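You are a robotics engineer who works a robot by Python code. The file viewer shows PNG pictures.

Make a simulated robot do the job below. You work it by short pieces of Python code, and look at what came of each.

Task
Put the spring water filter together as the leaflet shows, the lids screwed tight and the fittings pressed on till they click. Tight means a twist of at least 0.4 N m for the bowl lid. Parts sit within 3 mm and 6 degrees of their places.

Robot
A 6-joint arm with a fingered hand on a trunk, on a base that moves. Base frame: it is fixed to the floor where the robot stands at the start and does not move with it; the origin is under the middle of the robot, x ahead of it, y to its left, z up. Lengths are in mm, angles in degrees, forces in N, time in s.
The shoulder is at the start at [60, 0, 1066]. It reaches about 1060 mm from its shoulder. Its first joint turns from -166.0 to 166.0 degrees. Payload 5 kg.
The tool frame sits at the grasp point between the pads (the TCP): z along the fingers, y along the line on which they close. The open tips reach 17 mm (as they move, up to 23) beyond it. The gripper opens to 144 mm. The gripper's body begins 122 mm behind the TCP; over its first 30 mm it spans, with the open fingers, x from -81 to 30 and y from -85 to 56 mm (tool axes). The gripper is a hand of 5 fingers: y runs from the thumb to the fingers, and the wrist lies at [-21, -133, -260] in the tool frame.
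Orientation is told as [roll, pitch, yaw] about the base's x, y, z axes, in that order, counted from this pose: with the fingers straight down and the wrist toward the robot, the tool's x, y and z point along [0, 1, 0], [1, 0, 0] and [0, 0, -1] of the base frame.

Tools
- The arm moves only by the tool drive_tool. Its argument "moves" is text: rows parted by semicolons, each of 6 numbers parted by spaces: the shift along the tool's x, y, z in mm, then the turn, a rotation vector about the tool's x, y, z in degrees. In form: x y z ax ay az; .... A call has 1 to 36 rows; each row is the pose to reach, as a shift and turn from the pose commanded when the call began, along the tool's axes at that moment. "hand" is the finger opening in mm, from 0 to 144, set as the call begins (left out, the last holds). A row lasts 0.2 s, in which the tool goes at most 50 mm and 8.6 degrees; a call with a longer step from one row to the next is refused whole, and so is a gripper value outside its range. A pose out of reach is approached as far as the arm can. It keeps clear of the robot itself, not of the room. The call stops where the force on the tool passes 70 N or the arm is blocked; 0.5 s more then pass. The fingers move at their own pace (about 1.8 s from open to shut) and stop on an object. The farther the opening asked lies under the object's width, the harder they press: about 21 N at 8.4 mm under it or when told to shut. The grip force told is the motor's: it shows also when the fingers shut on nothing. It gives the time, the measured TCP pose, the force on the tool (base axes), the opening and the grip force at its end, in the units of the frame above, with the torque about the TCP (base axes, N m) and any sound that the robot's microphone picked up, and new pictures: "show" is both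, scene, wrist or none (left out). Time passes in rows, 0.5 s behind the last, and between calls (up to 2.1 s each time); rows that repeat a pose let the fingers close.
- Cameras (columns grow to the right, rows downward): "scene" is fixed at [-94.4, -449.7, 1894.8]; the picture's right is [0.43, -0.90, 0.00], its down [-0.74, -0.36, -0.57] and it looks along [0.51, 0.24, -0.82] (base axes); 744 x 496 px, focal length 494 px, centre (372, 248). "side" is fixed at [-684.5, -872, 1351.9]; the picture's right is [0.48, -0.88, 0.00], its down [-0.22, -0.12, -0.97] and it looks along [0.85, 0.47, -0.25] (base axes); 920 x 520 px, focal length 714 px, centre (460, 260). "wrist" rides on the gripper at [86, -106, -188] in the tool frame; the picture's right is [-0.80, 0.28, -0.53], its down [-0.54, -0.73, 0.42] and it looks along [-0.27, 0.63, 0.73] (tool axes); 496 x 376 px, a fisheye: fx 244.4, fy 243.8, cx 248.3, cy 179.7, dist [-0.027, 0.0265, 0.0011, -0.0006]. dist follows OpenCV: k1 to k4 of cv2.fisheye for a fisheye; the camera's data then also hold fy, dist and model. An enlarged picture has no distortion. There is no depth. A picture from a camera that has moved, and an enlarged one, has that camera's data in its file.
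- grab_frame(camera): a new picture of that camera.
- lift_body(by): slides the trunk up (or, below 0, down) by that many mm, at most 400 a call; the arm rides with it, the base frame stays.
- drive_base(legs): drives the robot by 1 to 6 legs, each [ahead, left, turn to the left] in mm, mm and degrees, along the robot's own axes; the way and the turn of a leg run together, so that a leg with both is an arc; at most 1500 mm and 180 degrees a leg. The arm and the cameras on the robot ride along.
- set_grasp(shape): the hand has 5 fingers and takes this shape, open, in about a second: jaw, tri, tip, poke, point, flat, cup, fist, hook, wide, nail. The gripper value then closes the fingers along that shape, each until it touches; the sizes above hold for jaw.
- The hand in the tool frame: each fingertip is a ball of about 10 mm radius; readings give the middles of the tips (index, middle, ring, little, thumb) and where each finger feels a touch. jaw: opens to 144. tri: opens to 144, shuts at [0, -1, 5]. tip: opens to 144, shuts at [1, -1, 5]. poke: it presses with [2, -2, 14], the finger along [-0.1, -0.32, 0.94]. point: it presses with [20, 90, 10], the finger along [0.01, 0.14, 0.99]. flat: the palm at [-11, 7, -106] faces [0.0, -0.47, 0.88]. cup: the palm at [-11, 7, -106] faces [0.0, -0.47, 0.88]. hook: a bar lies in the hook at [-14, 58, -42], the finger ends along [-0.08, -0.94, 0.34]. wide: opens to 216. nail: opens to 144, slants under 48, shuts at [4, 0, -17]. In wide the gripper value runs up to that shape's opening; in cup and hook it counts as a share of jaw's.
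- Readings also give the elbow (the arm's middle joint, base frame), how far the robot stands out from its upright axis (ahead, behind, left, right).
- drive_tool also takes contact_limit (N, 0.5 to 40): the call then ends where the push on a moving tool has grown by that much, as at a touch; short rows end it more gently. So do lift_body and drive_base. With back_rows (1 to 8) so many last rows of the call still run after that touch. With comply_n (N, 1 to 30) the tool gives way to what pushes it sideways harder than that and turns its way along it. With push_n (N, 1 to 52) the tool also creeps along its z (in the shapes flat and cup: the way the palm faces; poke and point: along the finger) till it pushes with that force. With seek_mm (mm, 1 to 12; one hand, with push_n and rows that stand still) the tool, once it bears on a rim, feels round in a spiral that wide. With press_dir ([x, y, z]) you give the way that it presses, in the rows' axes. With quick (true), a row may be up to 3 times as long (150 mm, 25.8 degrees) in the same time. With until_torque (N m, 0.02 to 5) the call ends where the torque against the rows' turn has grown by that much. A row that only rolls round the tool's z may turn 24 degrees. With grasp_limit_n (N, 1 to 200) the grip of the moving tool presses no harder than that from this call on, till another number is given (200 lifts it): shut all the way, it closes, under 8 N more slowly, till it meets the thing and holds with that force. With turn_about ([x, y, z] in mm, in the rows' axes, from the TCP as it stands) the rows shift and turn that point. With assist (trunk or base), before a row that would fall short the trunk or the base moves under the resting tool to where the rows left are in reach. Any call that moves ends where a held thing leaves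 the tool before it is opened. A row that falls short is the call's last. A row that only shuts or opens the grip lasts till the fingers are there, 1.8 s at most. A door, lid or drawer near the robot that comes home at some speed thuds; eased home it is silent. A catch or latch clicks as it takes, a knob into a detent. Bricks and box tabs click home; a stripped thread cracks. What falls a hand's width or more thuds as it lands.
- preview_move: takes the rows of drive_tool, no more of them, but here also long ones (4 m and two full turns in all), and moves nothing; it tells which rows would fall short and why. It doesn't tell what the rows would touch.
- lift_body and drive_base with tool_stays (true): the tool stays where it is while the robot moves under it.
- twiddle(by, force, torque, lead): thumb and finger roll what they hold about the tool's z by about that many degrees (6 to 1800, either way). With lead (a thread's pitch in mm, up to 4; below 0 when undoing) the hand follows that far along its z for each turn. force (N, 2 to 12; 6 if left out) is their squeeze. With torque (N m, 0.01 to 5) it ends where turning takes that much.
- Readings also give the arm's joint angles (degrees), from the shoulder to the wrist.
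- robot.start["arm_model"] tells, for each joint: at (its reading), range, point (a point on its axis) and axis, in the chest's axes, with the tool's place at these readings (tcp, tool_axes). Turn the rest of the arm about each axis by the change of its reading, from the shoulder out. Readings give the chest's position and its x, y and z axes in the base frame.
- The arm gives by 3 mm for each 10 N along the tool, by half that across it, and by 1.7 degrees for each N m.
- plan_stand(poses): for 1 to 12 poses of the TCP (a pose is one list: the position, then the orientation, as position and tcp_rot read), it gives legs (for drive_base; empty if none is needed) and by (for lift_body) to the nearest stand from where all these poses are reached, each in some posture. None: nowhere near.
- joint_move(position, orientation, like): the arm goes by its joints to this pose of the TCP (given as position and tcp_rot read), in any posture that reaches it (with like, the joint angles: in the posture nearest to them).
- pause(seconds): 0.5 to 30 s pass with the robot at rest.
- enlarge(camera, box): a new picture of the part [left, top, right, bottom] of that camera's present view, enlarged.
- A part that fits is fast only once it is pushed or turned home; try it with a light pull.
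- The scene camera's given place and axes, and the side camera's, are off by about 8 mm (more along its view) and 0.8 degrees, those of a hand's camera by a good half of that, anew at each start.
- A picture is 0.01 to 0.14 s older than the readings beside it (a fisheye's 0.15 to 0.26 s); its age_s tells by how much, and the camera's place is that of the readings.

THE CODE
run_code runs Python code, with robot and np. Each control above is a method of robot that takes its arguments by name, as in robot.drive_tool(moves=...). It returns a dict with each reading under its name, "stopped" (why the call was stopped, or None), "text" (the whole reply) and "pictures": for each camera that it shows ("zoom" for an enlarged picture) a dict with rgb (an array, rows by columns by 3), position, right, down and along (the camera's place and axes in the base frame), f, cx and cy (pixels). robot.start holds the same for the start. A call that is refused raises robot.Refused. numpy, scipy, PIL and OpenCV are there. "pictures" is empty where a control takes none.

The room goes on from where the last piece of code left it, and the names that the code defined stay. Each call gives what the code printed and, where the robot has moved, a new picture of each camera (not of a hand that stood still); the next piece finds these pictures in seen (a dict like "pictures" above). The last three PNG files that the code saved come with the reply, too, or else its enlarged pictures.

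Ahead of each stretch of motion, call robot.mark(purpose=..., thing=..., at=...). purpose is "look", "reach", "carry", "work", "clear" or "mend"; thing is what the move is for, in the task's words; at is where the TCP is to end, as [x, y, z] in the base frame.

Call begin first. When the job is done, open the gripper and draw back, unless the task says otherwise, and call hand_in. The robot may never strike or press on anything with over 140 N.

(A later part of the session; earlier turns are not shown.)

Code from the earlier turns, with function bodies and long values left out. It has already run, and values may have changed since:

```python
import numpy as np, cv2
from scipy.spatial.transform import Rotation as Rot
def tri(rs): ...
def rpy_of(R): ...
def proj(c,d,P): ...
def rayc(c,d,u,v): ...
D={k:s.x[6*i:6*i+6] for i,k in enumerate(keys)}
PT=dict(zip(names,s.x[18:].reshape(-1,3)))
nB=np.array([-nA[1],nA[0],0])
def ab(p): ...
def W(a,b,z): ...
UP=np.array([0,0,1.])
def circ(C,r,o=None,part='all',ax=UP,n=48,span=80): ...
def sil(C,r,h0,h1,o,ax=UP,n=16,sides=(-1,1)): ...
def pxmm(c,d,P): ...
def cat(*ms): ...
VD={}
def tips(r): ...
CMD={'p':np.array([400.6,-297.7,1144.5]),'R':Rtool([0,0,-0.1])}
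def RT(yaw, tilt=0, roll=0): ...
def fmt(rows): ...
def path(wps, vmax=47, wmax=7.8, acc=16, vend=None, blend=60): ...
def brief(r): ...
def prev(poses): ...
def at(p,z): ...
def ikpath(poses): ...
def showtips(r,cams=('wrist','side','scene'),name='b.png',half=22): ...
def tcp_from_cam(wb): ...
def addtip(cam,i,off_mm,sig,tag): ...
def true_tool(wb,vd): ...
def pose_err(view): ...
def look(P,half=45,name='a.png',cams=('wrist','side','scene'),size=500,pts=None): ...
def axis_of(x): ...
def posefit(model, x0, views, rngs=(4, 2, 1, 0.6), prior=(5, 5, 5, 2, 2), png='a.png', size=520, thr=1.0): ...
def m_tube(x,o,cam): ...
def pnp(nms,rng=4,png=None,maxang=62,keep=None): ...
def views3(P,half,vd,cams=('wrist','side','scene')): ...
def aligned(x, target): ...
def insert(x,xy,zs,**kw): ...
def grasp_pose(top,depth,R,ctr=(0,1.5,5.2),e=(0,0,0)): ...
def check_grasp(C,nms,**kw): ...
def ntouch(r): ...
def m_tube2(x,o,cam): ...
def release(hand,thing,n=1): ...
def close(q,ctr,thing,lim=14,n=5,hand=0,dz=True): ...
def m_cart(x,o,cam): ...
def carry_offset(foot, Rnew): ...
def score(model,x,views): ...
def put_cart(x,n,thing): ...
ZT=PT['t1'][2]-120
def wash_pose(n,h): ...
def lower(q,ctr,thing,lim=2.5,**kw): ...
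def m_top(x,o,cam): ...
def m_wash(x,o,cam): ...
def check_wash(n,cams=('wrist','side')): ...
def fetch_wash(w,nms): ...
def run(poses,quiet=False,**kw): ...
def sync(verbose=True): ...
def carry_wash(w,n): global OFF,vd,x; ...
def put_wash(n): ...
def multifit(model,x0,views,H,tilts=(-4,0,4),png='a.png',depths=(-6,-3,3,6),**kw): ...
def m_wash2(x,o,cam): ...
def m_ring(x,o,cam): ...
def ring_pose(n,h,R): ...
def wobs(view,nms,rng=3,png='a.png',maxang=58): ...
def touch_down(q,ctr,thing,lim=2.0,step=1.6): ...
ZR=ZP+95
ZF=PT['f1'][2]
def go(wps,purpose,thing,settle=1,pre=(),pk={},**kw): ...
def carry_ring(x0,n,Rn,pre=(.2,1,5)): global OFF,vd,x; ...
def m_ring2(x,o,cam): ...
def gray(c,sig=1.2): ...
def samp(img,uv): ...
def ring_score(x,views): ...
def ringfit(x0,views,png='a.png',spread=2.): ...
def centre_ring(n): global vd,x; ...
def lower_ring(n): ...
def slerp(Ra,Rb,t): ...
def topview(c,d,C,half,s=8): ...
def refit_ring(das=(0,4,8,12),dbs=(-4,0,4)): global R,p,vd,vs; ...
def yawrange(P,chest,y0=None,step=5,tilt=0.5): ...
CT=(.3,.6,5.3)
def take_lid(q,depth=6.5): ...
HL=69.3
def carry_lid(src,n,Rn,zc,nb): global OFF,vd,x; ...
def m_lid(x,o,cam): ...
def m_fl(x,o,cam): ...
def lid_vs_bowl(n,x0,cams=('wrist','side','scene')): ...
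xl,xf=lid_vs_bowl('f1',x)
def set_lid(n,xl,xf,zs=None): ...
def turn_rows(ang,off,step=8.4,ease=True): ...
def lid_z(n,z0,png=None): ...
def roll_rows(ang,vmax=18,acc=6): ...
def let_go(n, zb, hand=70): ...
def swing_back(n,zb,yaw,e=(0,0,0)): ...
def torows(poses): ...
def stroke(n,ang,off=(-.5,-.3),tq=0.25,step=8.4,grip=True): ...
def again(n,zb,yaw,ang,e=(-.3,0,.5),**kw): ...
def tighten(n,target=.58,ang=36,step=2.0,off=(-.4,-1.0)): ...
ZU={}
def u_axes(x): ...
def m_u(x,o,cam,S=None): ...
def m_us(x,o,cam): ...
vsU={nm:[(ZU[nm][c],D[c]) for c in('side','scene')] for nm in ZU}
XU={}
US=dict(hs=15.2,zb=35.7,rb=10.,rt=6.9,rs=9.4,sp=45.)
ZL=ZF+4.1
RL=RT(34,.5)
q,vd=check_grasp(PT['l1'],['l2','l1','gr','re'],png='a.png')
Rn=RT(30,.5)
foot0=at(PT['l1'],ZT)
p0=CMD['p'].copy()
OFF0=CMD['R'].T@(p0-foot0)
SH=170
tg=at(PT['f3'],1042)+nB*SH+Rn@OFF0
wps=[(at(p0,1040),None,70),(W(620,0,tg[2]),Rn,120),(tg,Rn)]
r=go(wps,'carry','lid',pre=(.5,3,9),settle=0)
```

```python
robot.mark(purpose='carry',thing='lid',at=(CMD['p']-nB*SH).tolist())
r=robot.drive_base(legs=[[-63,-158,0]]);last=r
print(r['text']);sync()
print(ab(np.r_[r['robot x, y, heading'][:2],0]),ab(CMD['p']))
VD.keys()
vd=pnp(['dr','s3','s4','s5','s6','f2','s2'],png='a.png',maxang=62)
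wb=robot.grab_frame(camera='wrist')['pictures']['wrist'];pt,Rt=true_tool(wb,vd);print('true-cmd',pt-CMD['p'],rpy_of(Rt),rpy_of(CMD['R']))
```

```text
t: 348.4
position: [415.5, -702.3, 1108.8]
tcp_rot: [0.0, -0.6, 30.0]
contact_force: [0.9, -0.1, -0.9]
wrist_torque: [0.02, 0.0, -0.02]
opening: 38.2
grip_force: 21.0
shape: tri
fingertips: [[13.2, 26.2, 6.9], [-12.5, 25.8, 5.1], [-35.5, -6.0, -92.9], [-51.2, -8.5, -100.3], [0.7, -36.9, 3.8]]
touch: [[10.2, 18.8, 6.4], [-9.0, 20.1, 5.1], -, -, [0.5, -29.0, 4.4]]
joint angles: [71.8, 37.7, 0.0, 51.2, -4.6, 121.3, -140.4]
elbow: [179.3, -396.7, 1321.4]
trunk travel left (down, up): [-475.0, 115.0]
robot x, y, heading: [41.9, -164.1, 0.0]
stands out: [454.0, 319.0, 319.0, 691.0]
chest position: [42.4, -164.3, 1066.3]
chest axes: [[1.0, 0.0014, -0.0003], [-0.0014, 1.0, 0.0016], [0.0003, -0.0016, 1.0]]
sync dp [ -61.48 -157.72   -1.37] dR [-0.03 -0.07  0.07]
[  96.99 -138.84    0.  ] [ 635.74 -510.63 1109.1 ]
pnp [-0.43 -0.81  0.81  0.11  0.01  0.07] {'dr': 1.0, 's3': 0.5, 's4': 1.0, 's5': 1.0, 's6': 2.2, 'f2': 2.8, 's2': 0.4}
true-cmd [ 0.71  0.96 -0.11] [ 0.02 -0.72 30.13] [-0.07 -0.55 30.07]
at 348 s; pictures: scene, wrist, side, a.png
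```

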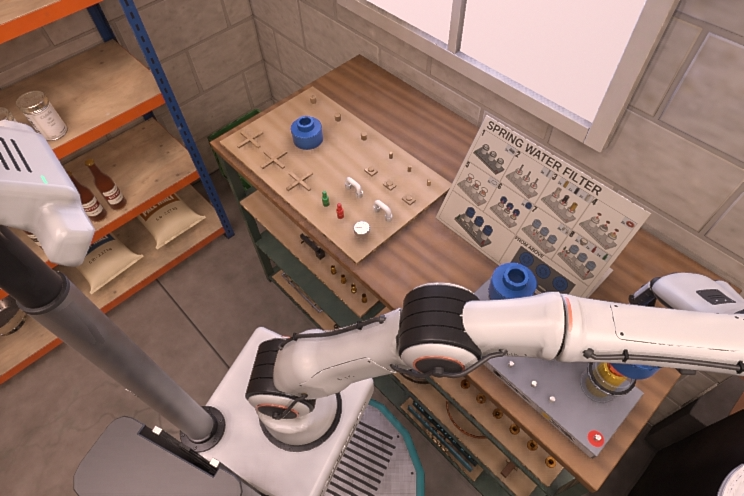

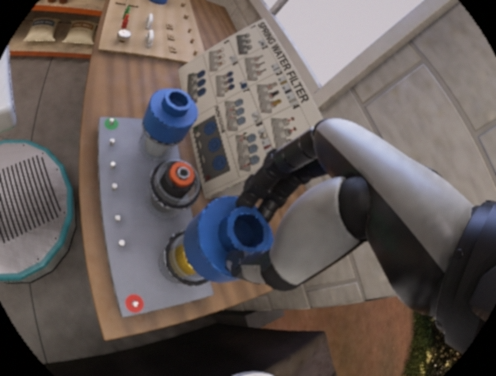

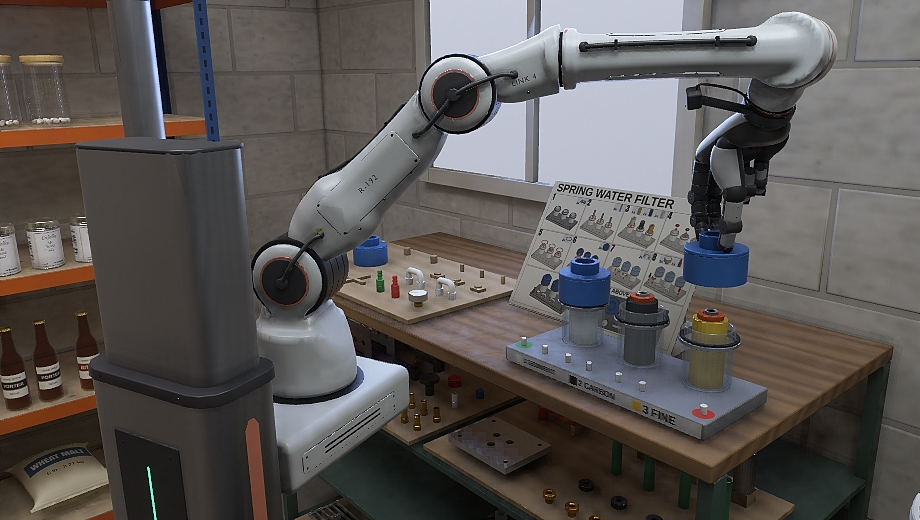

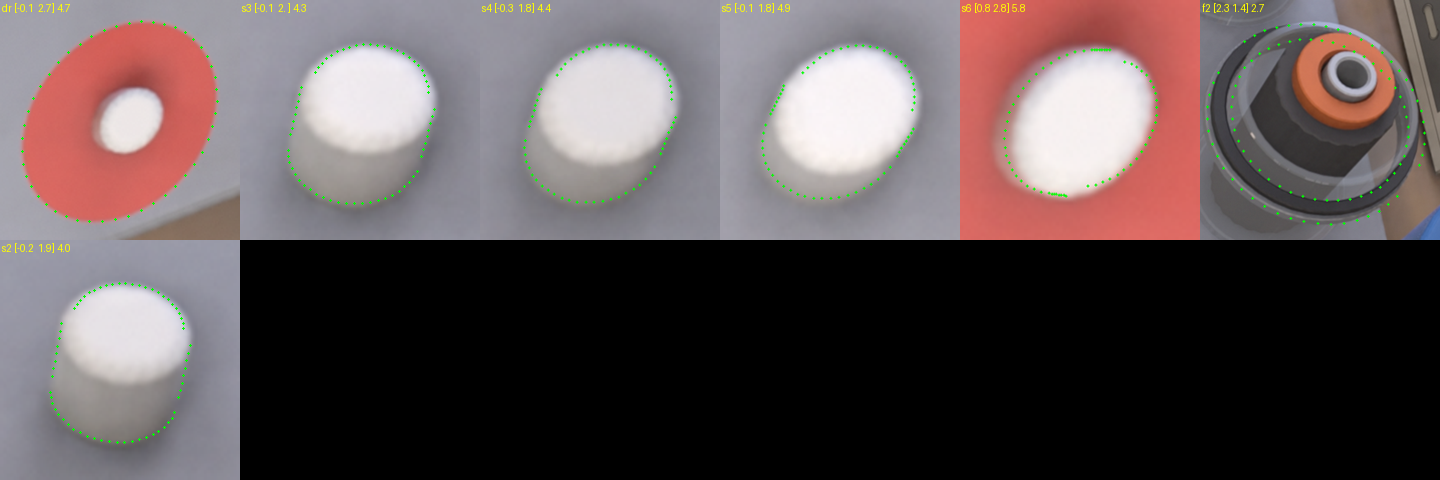

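```python
foot=CMD['p']-CMD['R']@OFF0+CMD['R']@np.array([0,-3,0])
x,sd=multifit(m_lid,np.r_[foot,0,0],views3(foot+UP*25,75,vd,('wrist','side')),HL,tilts=(-2,2),depths=(-3,3),png='c.png')
print(x,x[:3]-PT['f3'])
def lid_down(n,x,yaw,nb):
    global vd,xl,xf
    Rc=Rot.from_rotvec(np.radians([x[3],x[4],0])).inv().as_matrix()
    Rz=Rot.from_euler('z',yaw-rpy_of(CMD['R'])[2],degrees=True).as_matrix()
    Rn=Rz@Rc@CMD['R'];off=Rz@Rc@(CMD['p']-x[:3]);tg=at(PT[n],ZR+8)+off
    wps=[(at(tg,CMD['p'][2]-25),slerp(CMD['R'],Rn,.25),15),(tg,Rn)]
    ikpath(path(wps,vend=4,acc=10))
    r=go(wps,'carry','lid',settle=2,pk=dict(vend=4,acc=10))
    vd=pnp(nb,maxang=60)
    xl,xf=lid_vs_bowl(n,np.r_[at(PT[n],ZR+8),0,0])
assert np.abs(x[3:]).max()<4
lid_down('f3',x,47,['dr','s3','s4','s5','s6','s2'])
```

```text
score 3.66
[ 412.76 -702.84 1040.93   -1.05   -1.18] [-2.   -0.97 95.32]
q min [  69.43   38.17   45.07  -15.17  121.22 -160.67    0.  ] max [  71.6    47.26   51.44   -4.73  132.19 -141.41    0.  ] step [0.55 2.62 2.21 3.22 3.6  5.56 0.  ]
t 350.3 stop None pos [418.4, -701.2, 1041.4] rot [1.3, -0.2, 46.7] dcmd [-0.14 -0.31  0.4 ] F [-1.6, 0.8, -1.6] T [0.01, 0.01, 0.03] open 37.3 grip 20.6
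    mean force: [-0.26, -0.04, -1.09]
    fingertips: [[13.2, 26.2, 6.9], [-12.9, 26.4, 6.5], [-35.5, -6.0, -92.9], [-51.2, -8.5, -100.3], [-0.5, -36.4, 4.5]]
    touch: [[10.7, 18.7, 6.0], [-9.6, 19.5, 5.3], -, -, [-0.4, -29.1, 4.4]]
    joint angles: [69.6, 47.1, 0.0, 45.1, -14.9, 132.1, -160.5]
    joints allow a turn about the tool's z of: [230.0, 0.0]
pnp [ 0.2  -0.77  0.34  0.1   0.03  0.02] {'dr': 1.8, 's3': 1.0, 's4': 1.0, 's5': 1.1, 's6': 1.0, 's2': 0.2}
lid-PT [-0.4  -0.27  7.86  0.35  1.08] flange-PT [ 1.17  0.26 -0.12]
at 350 s; pictures: scene, wrist, side, c.png, a.png, b.png
```

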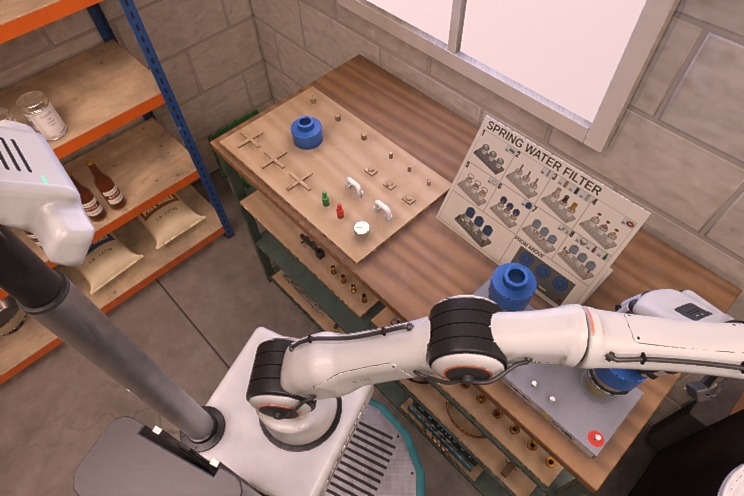

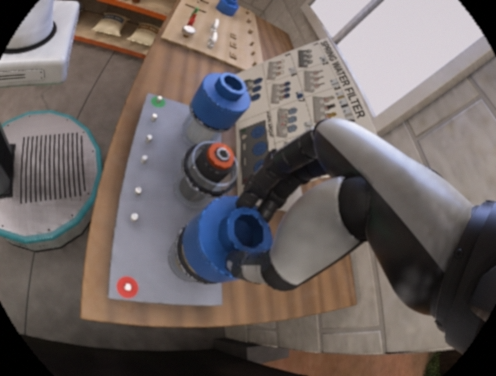

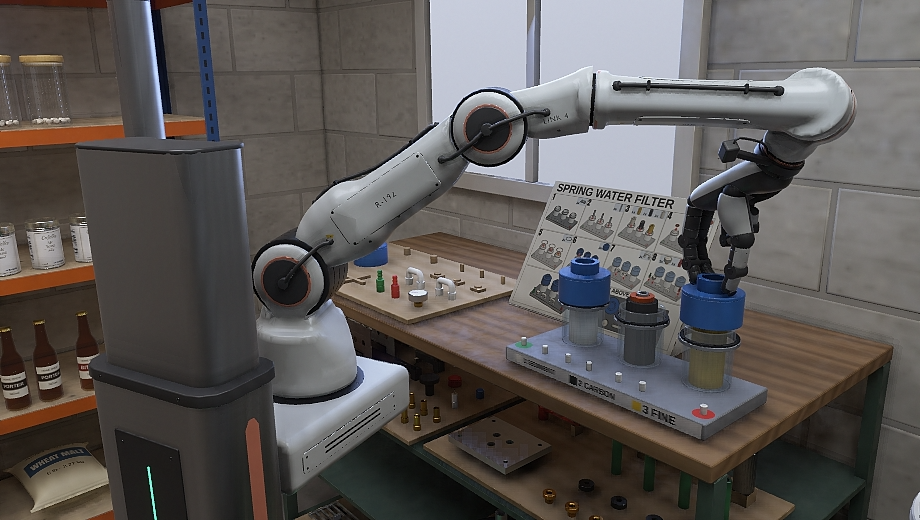

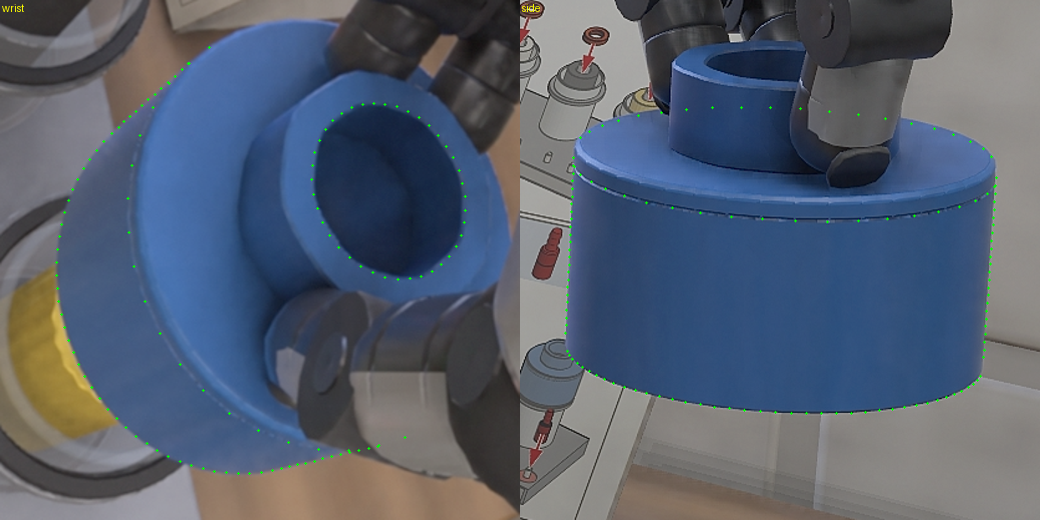

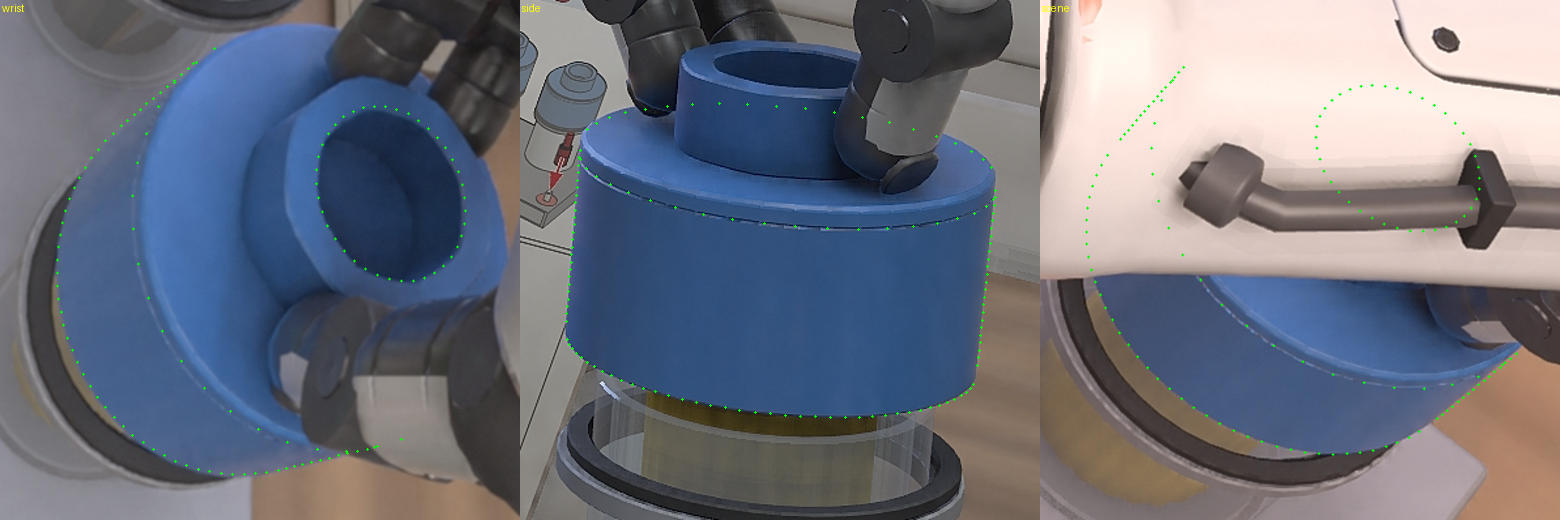

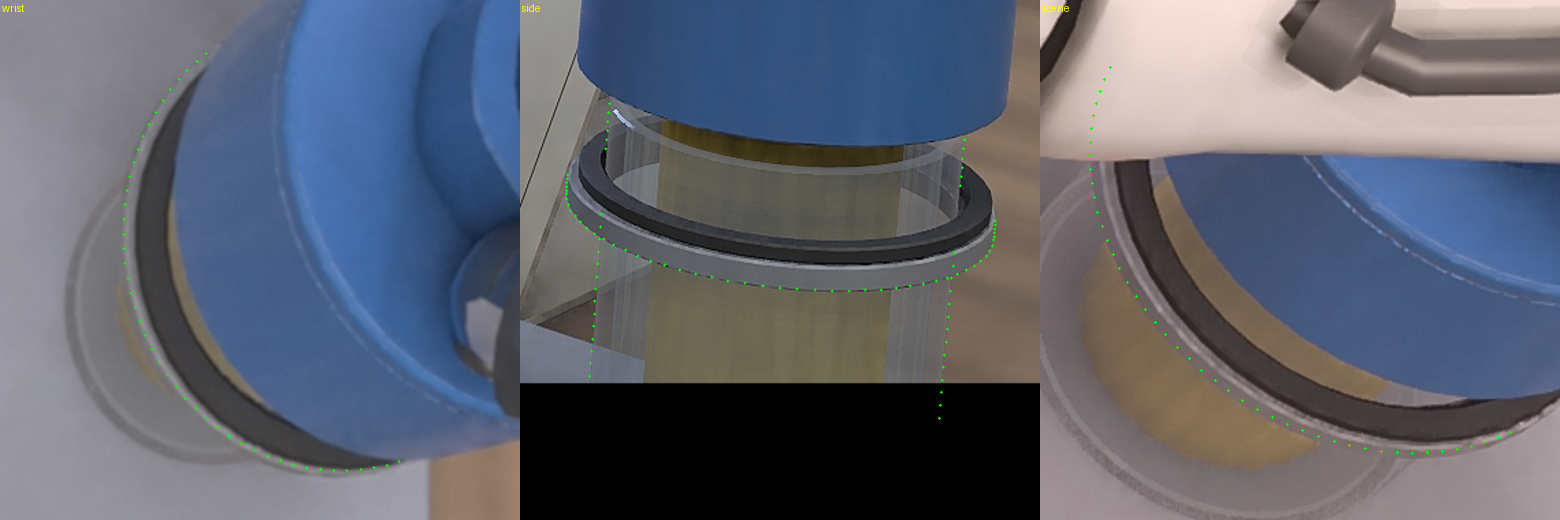

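```python
xf[:3]=PT['f3']+[.4,.1,0];xl[3:]*=.85
z0=last['position'][2]
r=set_lid('f3',xl,xf,zs=[ZR+6,ZR+3.5,ZR+1.5,ZR-.5,ZR-2.5,ZR-4.3,ZR-5.8,ZR-7,ZR-8.2,ZR-9.4,ZR-10.6])
vd=pnp(['dr','s3','s4','s5','s6','s2'],maxang=60)
xl2,xf2=lid_vs_bowl('f3',np.r_[xf[:2],xl[2]+r['position'][2]-z0,0,0],cams=('wrist','side'))
def knob_off(xl2):
    wb=robot.grab_frame(camera='wrist')['pictures']['wrist'];pt,Rt=true_tool(wb,vd)
    o=Rt.T@(xl2[:3]+axis_of(xl2)*HL-pt);print('knob top in tool',o,'true-cmd',pt-CMD['p'],'true rot',rpy_of(Rt));return o
offL=knob_off(xl2)
```

```text
t 353.0 stop stopped in row 11: the force on the tool changed by as much as was asked; the commanded pose now lies on the row's line, as far along as the tool got pos [417.6, -699.3, 1026.9] rot [0.7, -0.7, 46.7] dcmd [0. 0. 0.] F [-1.9, 0.8, 1.3] T [0.02, -0.04, 0.0] open 36.8 grip 21.2
    fingertips: [[12.4, 25.0, 5.7], [-12.8, 24.8, 6.0], [-35.5, -6.0, -92.9], [-51.2, -8.5, -100.3], [-0.5, -36.4, 4.5]]
    touch: [[10.6, 19.2, 5.8], [-9.7, 19.5, 6.1], -, -, [-1.6, -28.9, 3.8]]
    joint angles: [69.9, 46.2, 0.0, 48.7, -12.1, 128.1, -159.8]
    joints allow a turn about the tool's z of: [240.0, 0.0]
    stopped in row 11: the force on the tool changed by as much as was asked; the commanded pose now lies on the row's line, as far along as the tool got
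sync dp [ 0.48 -0.54 -0.32] dR [-0.26  0.06  0.3 ]
foot z now ~ 958.238552985109 target 954.2827945015239
pnp [-0.   -0.42  0.3   0.07  0.02  0.02] {'dr': 1.6, 's3': 0.5, 's4': 0.8, 's5': 0.6, 's6': 1.7, 's2': 0.3}
lid-PT [-0.47 -0.22 -5.89  0.03 -0.12] flange-PT [ 1.54  0.25 -0.18]
knob top in tool [ 1.42 -4.61 -1.  ] true-cmd [0.25 0.11 0.76] true rot [ 0.75 -0.71 46.75]
at 353 s; pictures: scene, wrist, side, a.png, b.png
```

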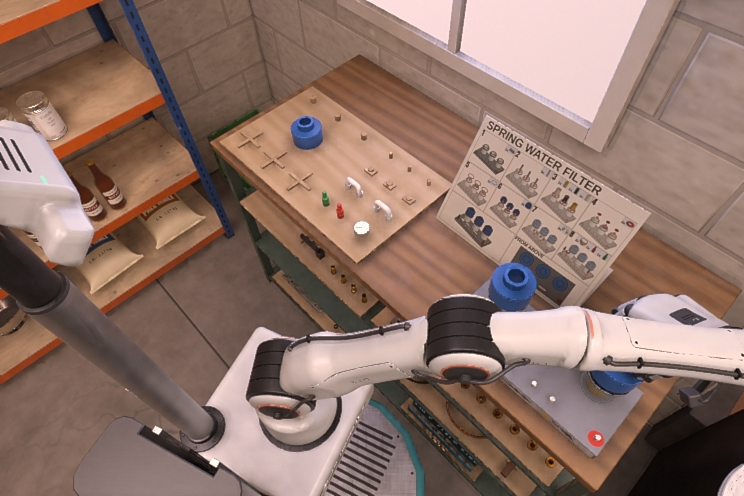

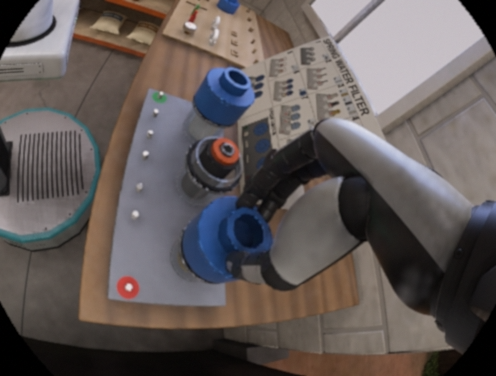

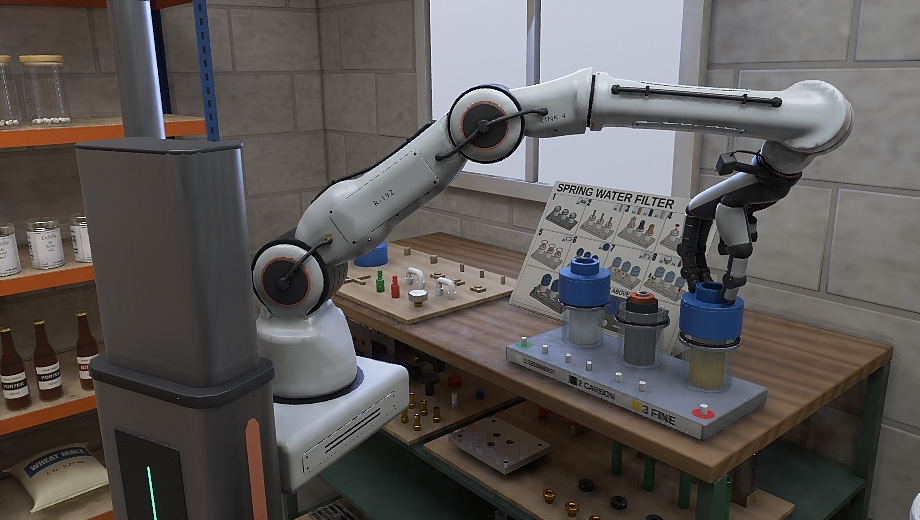

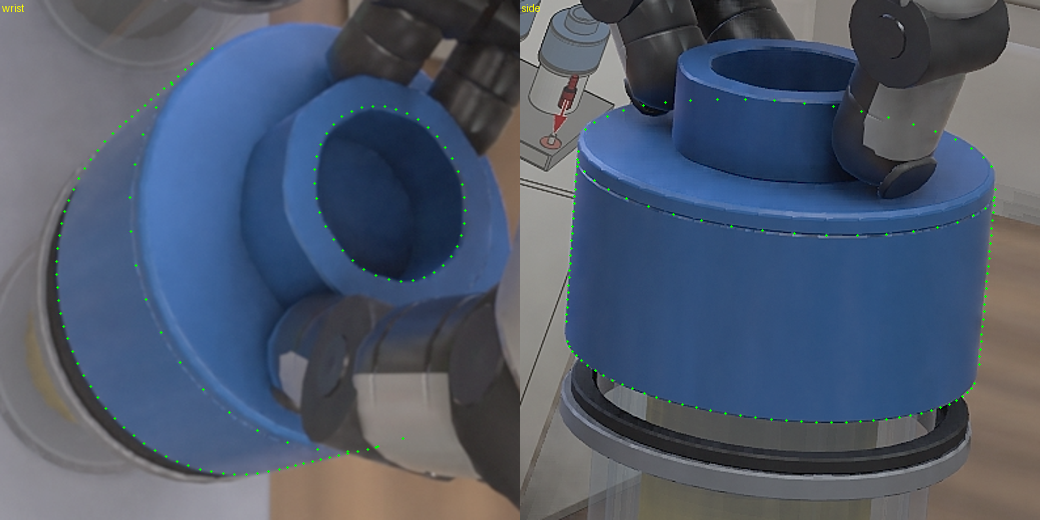

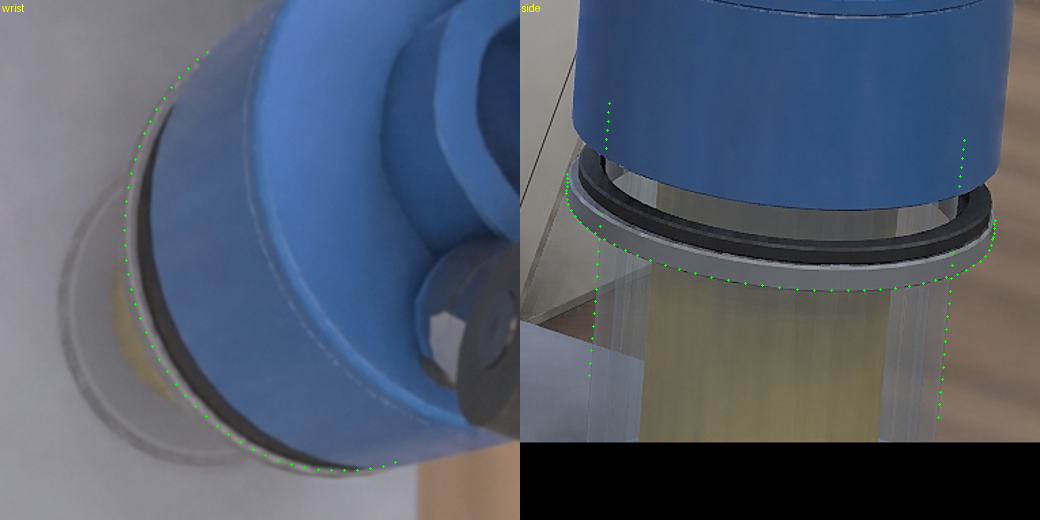

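```python
ikpath(turn_rows(-229,offL))
r=stroke('f3',229,off=offL[:2]+[0,0],grip=False)
zb=lid_z('f3',ZF+11.5,'a.png')[2];TOT=229
```

```text
q min [  47.57    9.25   51.55  -80.35   34.33 -155.99    0.  ] max [ 72.32  44.65 103.72  21.8  137.28  79.61   0.  ] step [ 2.28  3.84  6.24 13.11 10.   19.67  0.  ]
t 359.2 stop None pos [409.0, -700.7, 1024.5] rot [0.9, -0.3, 178.0] dcmd [0. 0. 0.] F [0.2, 0.2, 5.6] T [-0.01, 0.0, 0.06] open 37.0 grip 21.3
    fingertips: [[13.1, 25.1, 6.2], [-11.7, 25.8, 5.8], [-35.5, -6.0, -92.9], [-51.2, -8.5, -100.3], [-0.5, -36.4, 4.5]]
    touch: [[10.1, 19.4, 5.9], [-7.6, 19.0, 6.6], -, -, [-0.9, -29.5, 5.5]]
    joint angles: [49.5, 42.8, 0.0, 54.7, -79.9, 136.5, 79.0]
    joints allow a turn about the tool's z of: [10.0, -120.0]
sync dp [ 0.3   0.2  -2.26] dR [ 0.32  0.16 -0.01]
turned 228.99792820098807
lid bottom over flange 11.85 [ 0.07  0.13 11.79  0.16 -0.73] score 3.51
at 359 s; pictures: scene, wrist, side, a.png
```

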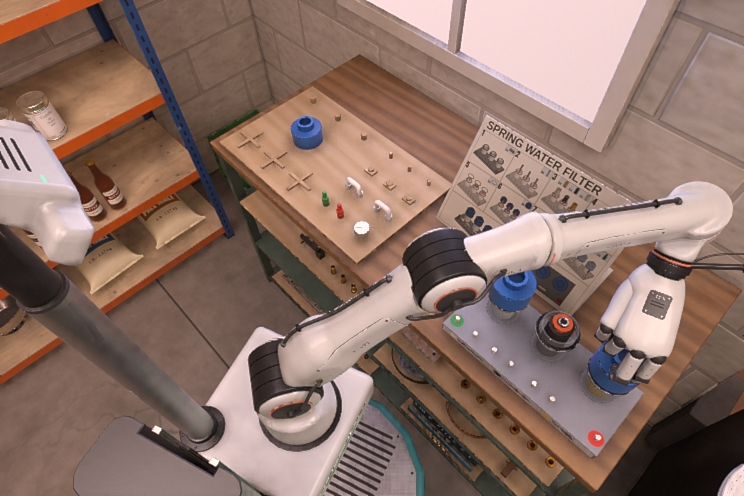

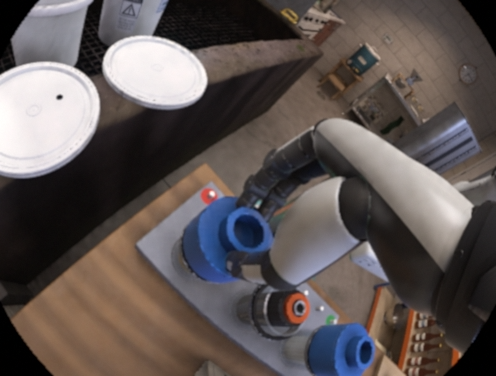

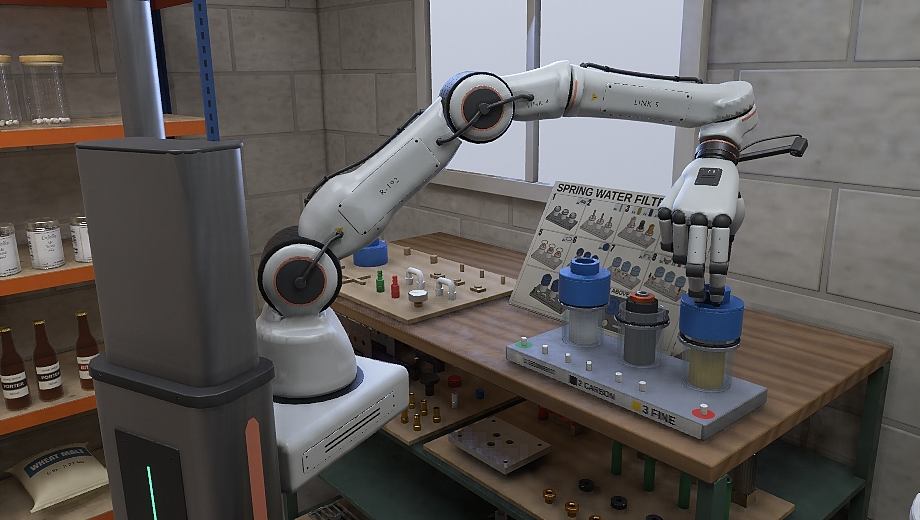

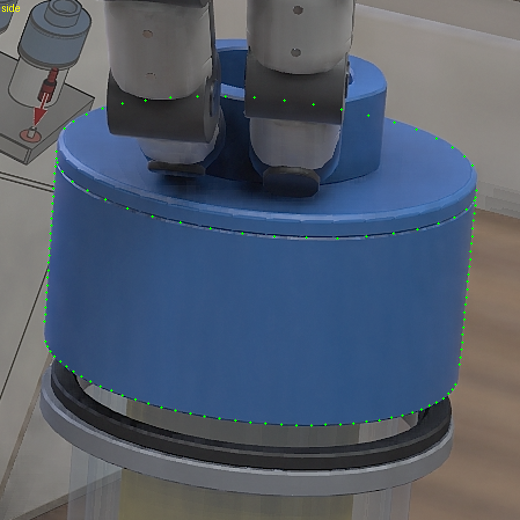

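```python
def swing_back(n,zb,yaw,e=(0,0,0)):
    Rn=RT(yaw,.5);tg=at(PT[n],zb+HL-1.0)-Rn@np.array([-.5,-.3,0])-np.array(e)
    y0=rpy_of(CMD['R'])[2];ang=(yaw-y0)%360
    p1=at(PT[n]-np.array(e),CMD['p'][2]);ps=[(p1,R) for p,R in roll_rows(ang-3)]
    ps+=[((p1+tg)/2,slerp(ps[-1][1],Rn,.7)),(tg,Rn)]
    r=robot.preview_move(moves=fmt(torows(ps)));assert 'every row is in reach' in r['text'],r['text']
    robot.mark(purpose='reach',thing='lid',at=tg.tolist())
    r=run(ps,quiet=True);print('back',r['t'],r['position'],r['tcp_rot'],r.get('touch'),r['contact_force'],r['stopped'])
    assert r['stopped'] is None
    return r
zb=again('f3',zb-.3,47,230,off=(-.4,-.9),e=(.2,.1,.4));TOT+=230
```

```text
let go 360.2 56.7 None [409.1, -700.9, 1027.0] [-0.7, 0.3, -1.0] None
back 364.5 [416.4, -701.3, 1024.5] [0.0, -0.8, 46.9] None [0.4, -0.5, -0.7] None
grip 366.2 38.7 20.7 [[9.4, 22.5, 5.7], [-8.7, 20.8, 6.3], None, None, [2.0, -28.3, 5.7]] [-0.4, 0.7, 1.5] [0.01, 0.06, -0.04]
t 372.5 stop None pos [413.7, -702.7, 1021.5] rot [0.1, -0.6, 177.3] dcmd [0. 0. 0.] F [-2.5, 2.6, 6.6] T [-0.03, -0.14, 0.06] open 38.4 grip 20.4
    fingertips: [[12.4, 27.9, 6.5], [-12.4, 28.7, 7.0], [-35.8, -7.4, -92.7], [-52.5, -7.8, -100.3], [0.8, -34.4, 3.7]]
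    touch: [[9.3, 22.8, 6.1], [-10.1, 22.3, 5.9], -, -, [1.3, -28.2, 7.1]]
    joint angles: [49.6, 44.8, 0.0, 51.6, -82.1, 140.0, 76.2]
    joints allow a turn about the tool's z of: [10.0, -120.0]
sync dp [-0.14 -0.63 -0.87] dR [ 0.1  -0.09 -0.31]
turned 229.7
lid bottom over flange 9.93 [ 0.05  0.07  9.87  0.17 -0.72] score 3.45
at 372 s; pictures: scene, wrist, side, a.png
```

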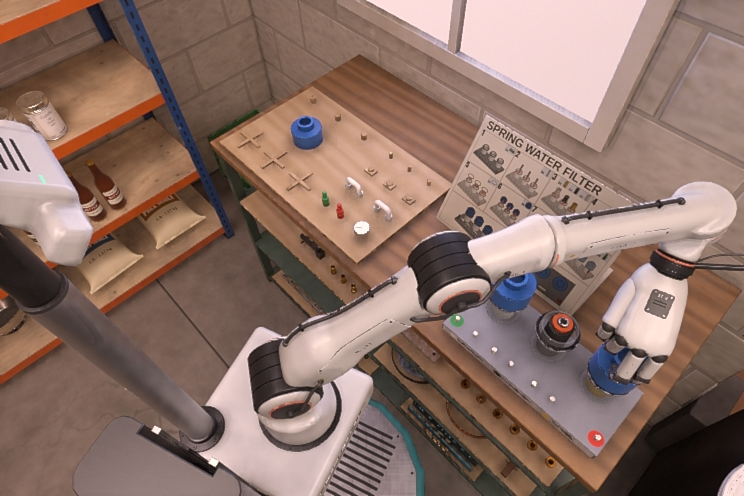

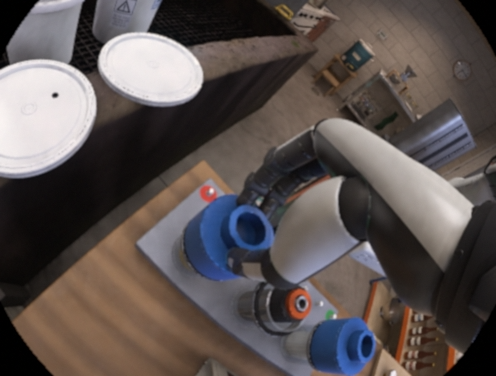

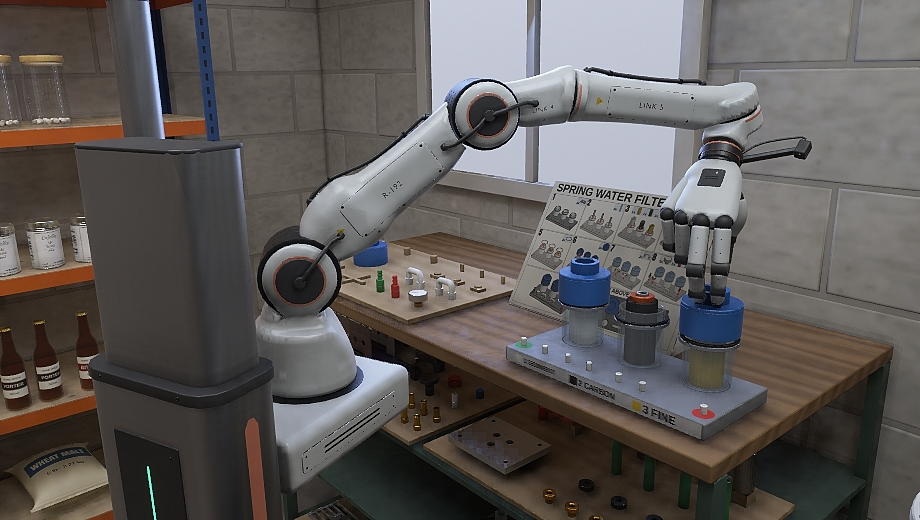

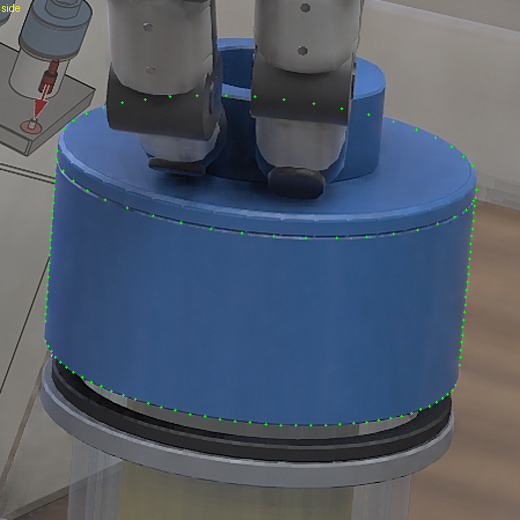

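```python
for k in range(2):
    zb=again('f3',zb-.4,47,230,off=(.1,-1.1),e=(.2,.1,.4));TOT+=230
    if last['stopped'] is not None: break
print(TOT)
```

```text
let go 373.6 65.3 None [413.8, -703.3, 1024.6] [0.2, 0.1, -1.2] None
back 378.0 [414.6, -700.6, 1021.8] [-0.2, -0.5, 47.2] None [0.1, -0.1, -0.3] None
grip 379.3 41.0 20.6 [[11.4, 21.5, 7.6], [-10.0, 20.0, 4.9], None, None, [1.1, -30.6, 7.0]] [0.1, 0.3, 0.5] [-0.01, 0.07, -0.04]
t 385.5 stop None pos [412.4, -702.6, 1020.7] rot [0.3, -0.6, 177.0] dcmd [0. 0. 0.] F [-1.5, -1.8, 6.4] T [-0.03, -0.13, 0.05] open 38.9 grip 21.0
    fingertips: [[12.8, 27.6, 5.3], [-11.9, 28.4, 6.2], [-36.7, -6.6, -92.8], [-52.1, -6.8, -100.5], [0.7, -35.3, 4.3]]
    touch: [[11.5, 21.1, 6.5], [-9.6, 22.0, 5.9], -, -, [0.9, -29.8, 6.9]]
    joint angles: [49.6, 44.6, 0.0, 52.2, -81.5, 139.3, 77.2]
    joints allow a turn about the tool's z of: [10.0, -120.0]
sync dp [-0.17  0.92 -3.41] dR [ 0.29 -0.11  0.  ]
turned 230.0
lid bottom over flange 7.8 [ 0.09  0.11  7.74  0.1  -0.54] score 3.49
let go 387.2 70.3 None [412.5, -701.0, 1022.7] [0.4, -0.4, -0.3] None
back 391.5 [414.2, -702.1, 1020.6] [-0.2, -0.4, 46.8] None [0.0, 0.4, -0.6] None
grip 393.4 39.0 20.7 [[9.2, 19.6, 6.1], [-9.3, 22.0, 6.6], None, None, [-0.6, -26.6, 4.3]] [2.3, 3.4, 0.8] [0.06, -0.01, -0.07]
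t 399.5 stop None pos [411.5, -703.5, 1019.0] rot [0.4, -0.5, 177.3] dcmd [0. 0. 0.] F [-2.5, -0.9, 4.0] T [-0.06, -0.13, 0.03] open 38.5 grip 21.0
    fingertips: [[13.7, 25.3, 6.4], [-12.2, 27.3, 5.0], [-36.5, -5.3, -93.7], [-52.5, -8.5, -100.8], [1.8, -35.0, 4.0]]
    touch: [[9.6, 20.4, 5.9], [-8.0, 21.2, 5.2], -, -, [1.0, -28.9, 6.4]]
    joint angles: [49.6, 44.1, 0.0, 53.3, -80.5, 137.9, 78.1]
    joints allow a turn about the tool's z of: [10.0, -120.0]
sync dp [ 1.46  1.56 -3.83] dR [ 0.4  -0.05 -0.32]
turned 229.7
lid bottom over flange 6.07 [ 0.07  0.04  6.01  0.11 -0.73] score 3.94
919
at 399 s; pictures: scene, wrist, side, a.png
```

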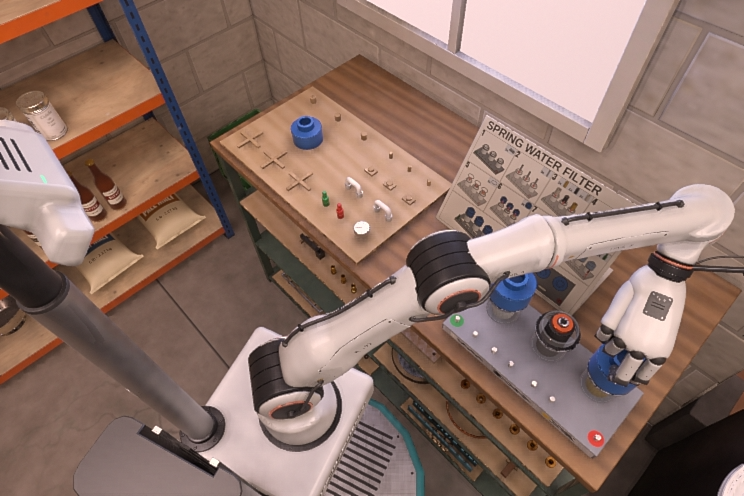

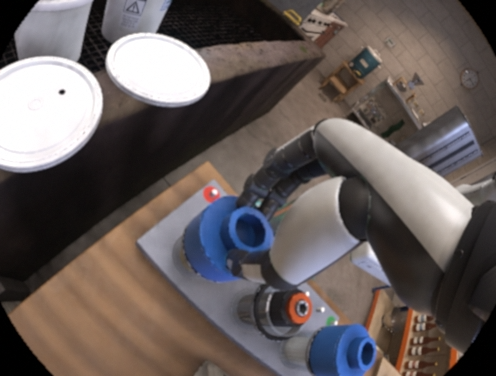

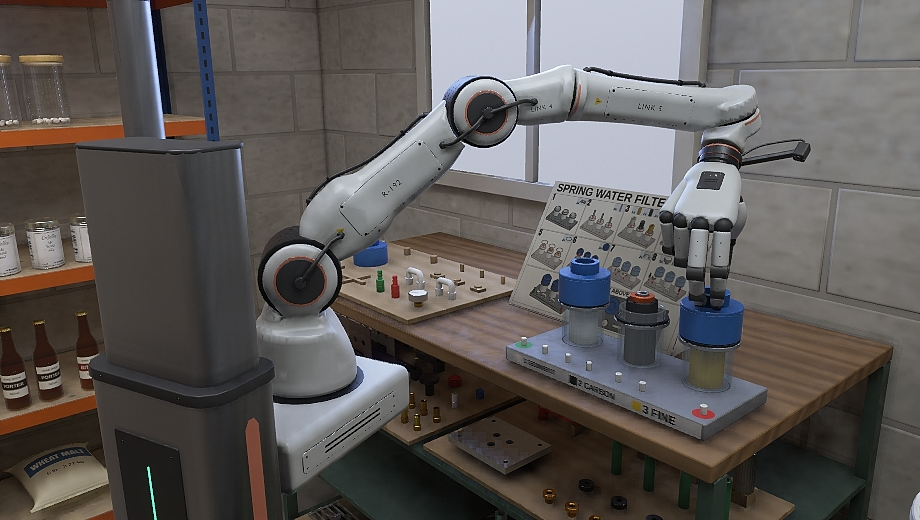

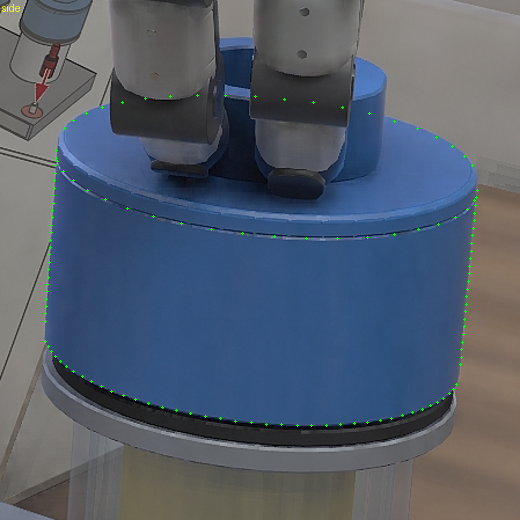

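```python
def last_stroke(n,zb,yaw,off,e,tq=.62,fast=21,slow=3.3):
    let_go(n,zb);swing_back(n,zb,yaw,e=e)
    robot.mark(purpose='reach',thing='lid',at=CMD['p'].tolist())
    r=run([(CMD['p'],CMD['R'])],hand=0,grasp_limit_n=200,quiet=True);print('grip',r['t'],r['opening'],r['grip_force'],r.get('touch'),r['contact_force'],r['wrist_torque'])
    assert ntouch(r)>=2
    v=[3,6]+[8.4]*(fast-3)+[6]+[slow]*(36-fast);p0,R0=CMD['p'].copy(),CMD['R'].copy();off=np.r_[off,0];ps=[];y0=rpy_of(R0)[2]
    for s in np.cumsum(v):
        R=Rot.from_euler('z',-s,degrees=True).as_matrix()@R0;d=(R0-R)@off;d[2]=0;ps.append((p0+d,R))
    r=robot.preview_move(moves=fmt(torows(ps)));assert 'every row is in reach' in r['text'],r['text']
    robot.mark(purpose='work',thing='lid',at=ps[-1][0].tolist())
    r=run(ps,push_n=5,until_torque=tq);print('turned',(y0-r['tcp_rot'][2]+20)%360-20)
    return lid_z(n,ZF+4.3,'a.png')[2]
zb=last_stroke('f3',zb-.4,47,(.1,-1.1),(.2,.1,.4))
```

```text
let go 400.5 58.1 None [413.3, -701.1, 1021.9] [-0.5, -0.4, 0.1] None
back 405.0 [413.9, -700.8, 1019.7] [-0.1, -0.6, 47.1] None [0.9, -0.7, 0.5] None
grip 406.7 44.1 21.0 [[10.3, 22.1, 5.5], [-9.1, 20.9, 5.3], None, None, [0.6, -26.6, 3.6]] [1.1, -0.1, -0.6] [0.0, 0.03, -0.02]
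t 413.8 stop stopped in row 31: the torque grew by the amount asked; the commanded pose is now the measured one pos [414.3, -704.2, 1016.9] rot [0.2, -0.7, -146.5] dcmd [0. 0. 0.] F [-1.0, 0.7, 0.3] T [0.02, -0.03, 0.5] open 40.1 grip 20.7
    fingertips: [[12.9, 28.0, 5.9], [-11.6, 29.3, 4.7], [-35.7, -6.6, -93.4], [-52.2, -8.3, -100.4], [-4.8, -34.4, 4.7]]
    touch: [[11.0, 20.7, 6.2], [-10.8, 22.5, 5.1], -, -, [-1.4, -27.1, 4.6]]
    joint angles: [47.4, 28.6, 0.0, 78.1, -67.8, 98.6, 77.3]
    joints allow a turn about the tool's z of: [50.0, -80.0]
    stopped in row 31: the torque grew by the amount asked; the commanded pose is now the measured one
sync dp [-0.  -0.4  0.5] dR [-0.15 -0.06 -1.05]
turned 193.5
lid bottom over flange 4.37 [ 0.06  0.16  4.31  0.13 -0.5 ] score 3.85
at 414 s; pictures: scene, wrist, side, a.png
```

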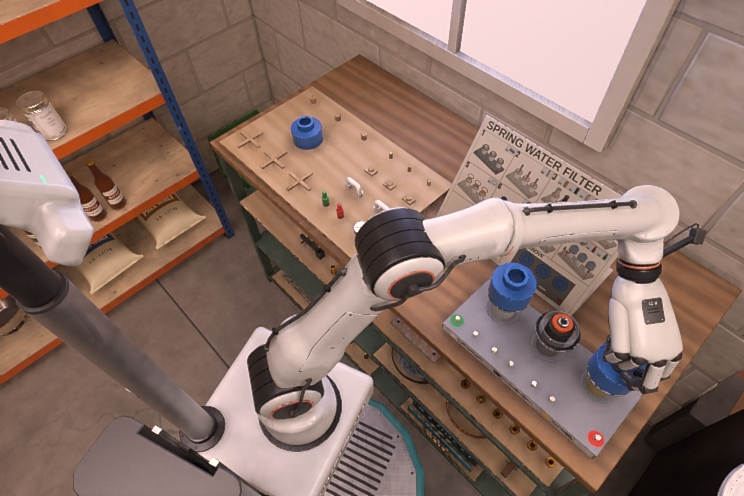

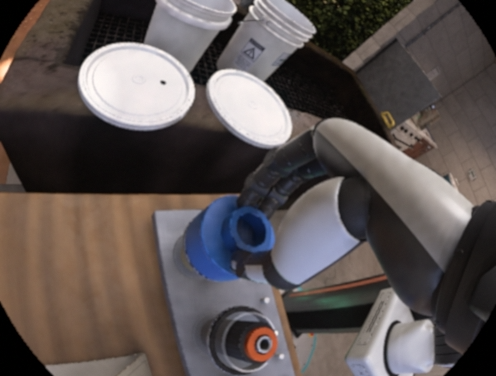

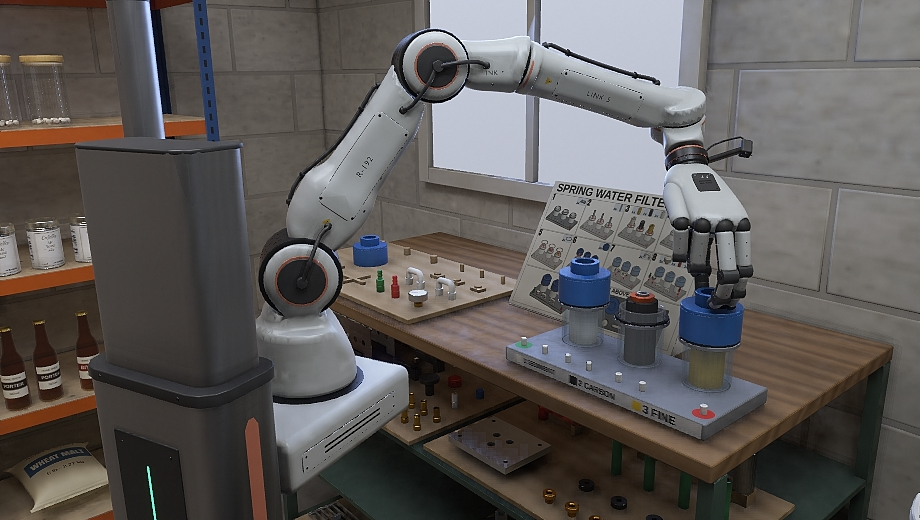

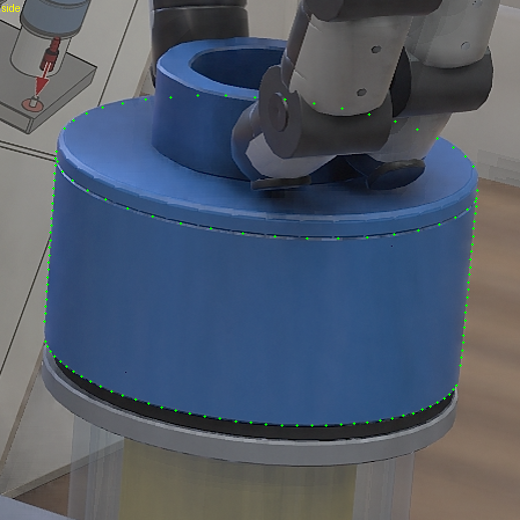

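```python
let_go('f3',ZL+2,hand=72)
p0=CMD['p'].copy();RL=RT(30,.5)
tg=grasp_pose(PT['l2'],-19,RL,CT,e=(-1.5,0,0))
wps=[(at(p0,1068),None,28),(W(620,-50,1068),slerp(CMD['R'],RL,.55),150),(at(tg,1030),RL,70),(tg,RL)]
ikpath(path(wps))
r=go(wps,'reach','lid',settle=2,pre=(3,),pk=dict(wmax=8.3))
q,vd=check_grasp(PT['l2'],['l2','gr','re'],png='a.png')
look(at(PT['f3'],ZF+25),70,'b.png',cams=('side','scene'))
```

```text
let go 414.9 66.3 None [414.8, -703.7, 1020.6] [-1.7, -0.3, 0.0] None
q min [-27.11 -12.43  58.3  -70.03  42.24 -16.26   0.  ] max [ 47.22  45.65 121.32  -7.98 104.34  75.84   0.  ] step [4.28 7.57 9.76 5.32 5.68 9.73 0.  ]
t 422.2 stop None pos [820.2, 234.0, 952.4] rot [0.2, -0.5, 29.8] dcmd [ 0.93 -0.78  2.49] F [-0.3, 0.5, 0.4] T [-0.01, -0.04, 0.0] open 72.1 grip 0.0
    mean force: [-0.18, -0.14, 0.28]
    fingertips: [[12.7, 46.8, 5.9], [-11.9, 46.0, 5.4], [-35.2, -9.6, -78.6], [-50.5, -12.4, -87.8], [0.1, -48.5, 4.4]]
    joint angles: [-26.8, 44.8, 0.0, 61.5, -7.6, 42.0, -15.7]
    joints allow a turn about the tool's z of: [60.0, -40.0]
pnp [-0.67 -0.17  0.01  0.01 -0.04  0.01] {'l2': 2.7}
true-cmd [-0.68 -0.55  1.56] part in tool [ 1.13 -0.05 25.86]
at 422 s; pictures: scene, wrist, side, a.png, b.png
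```

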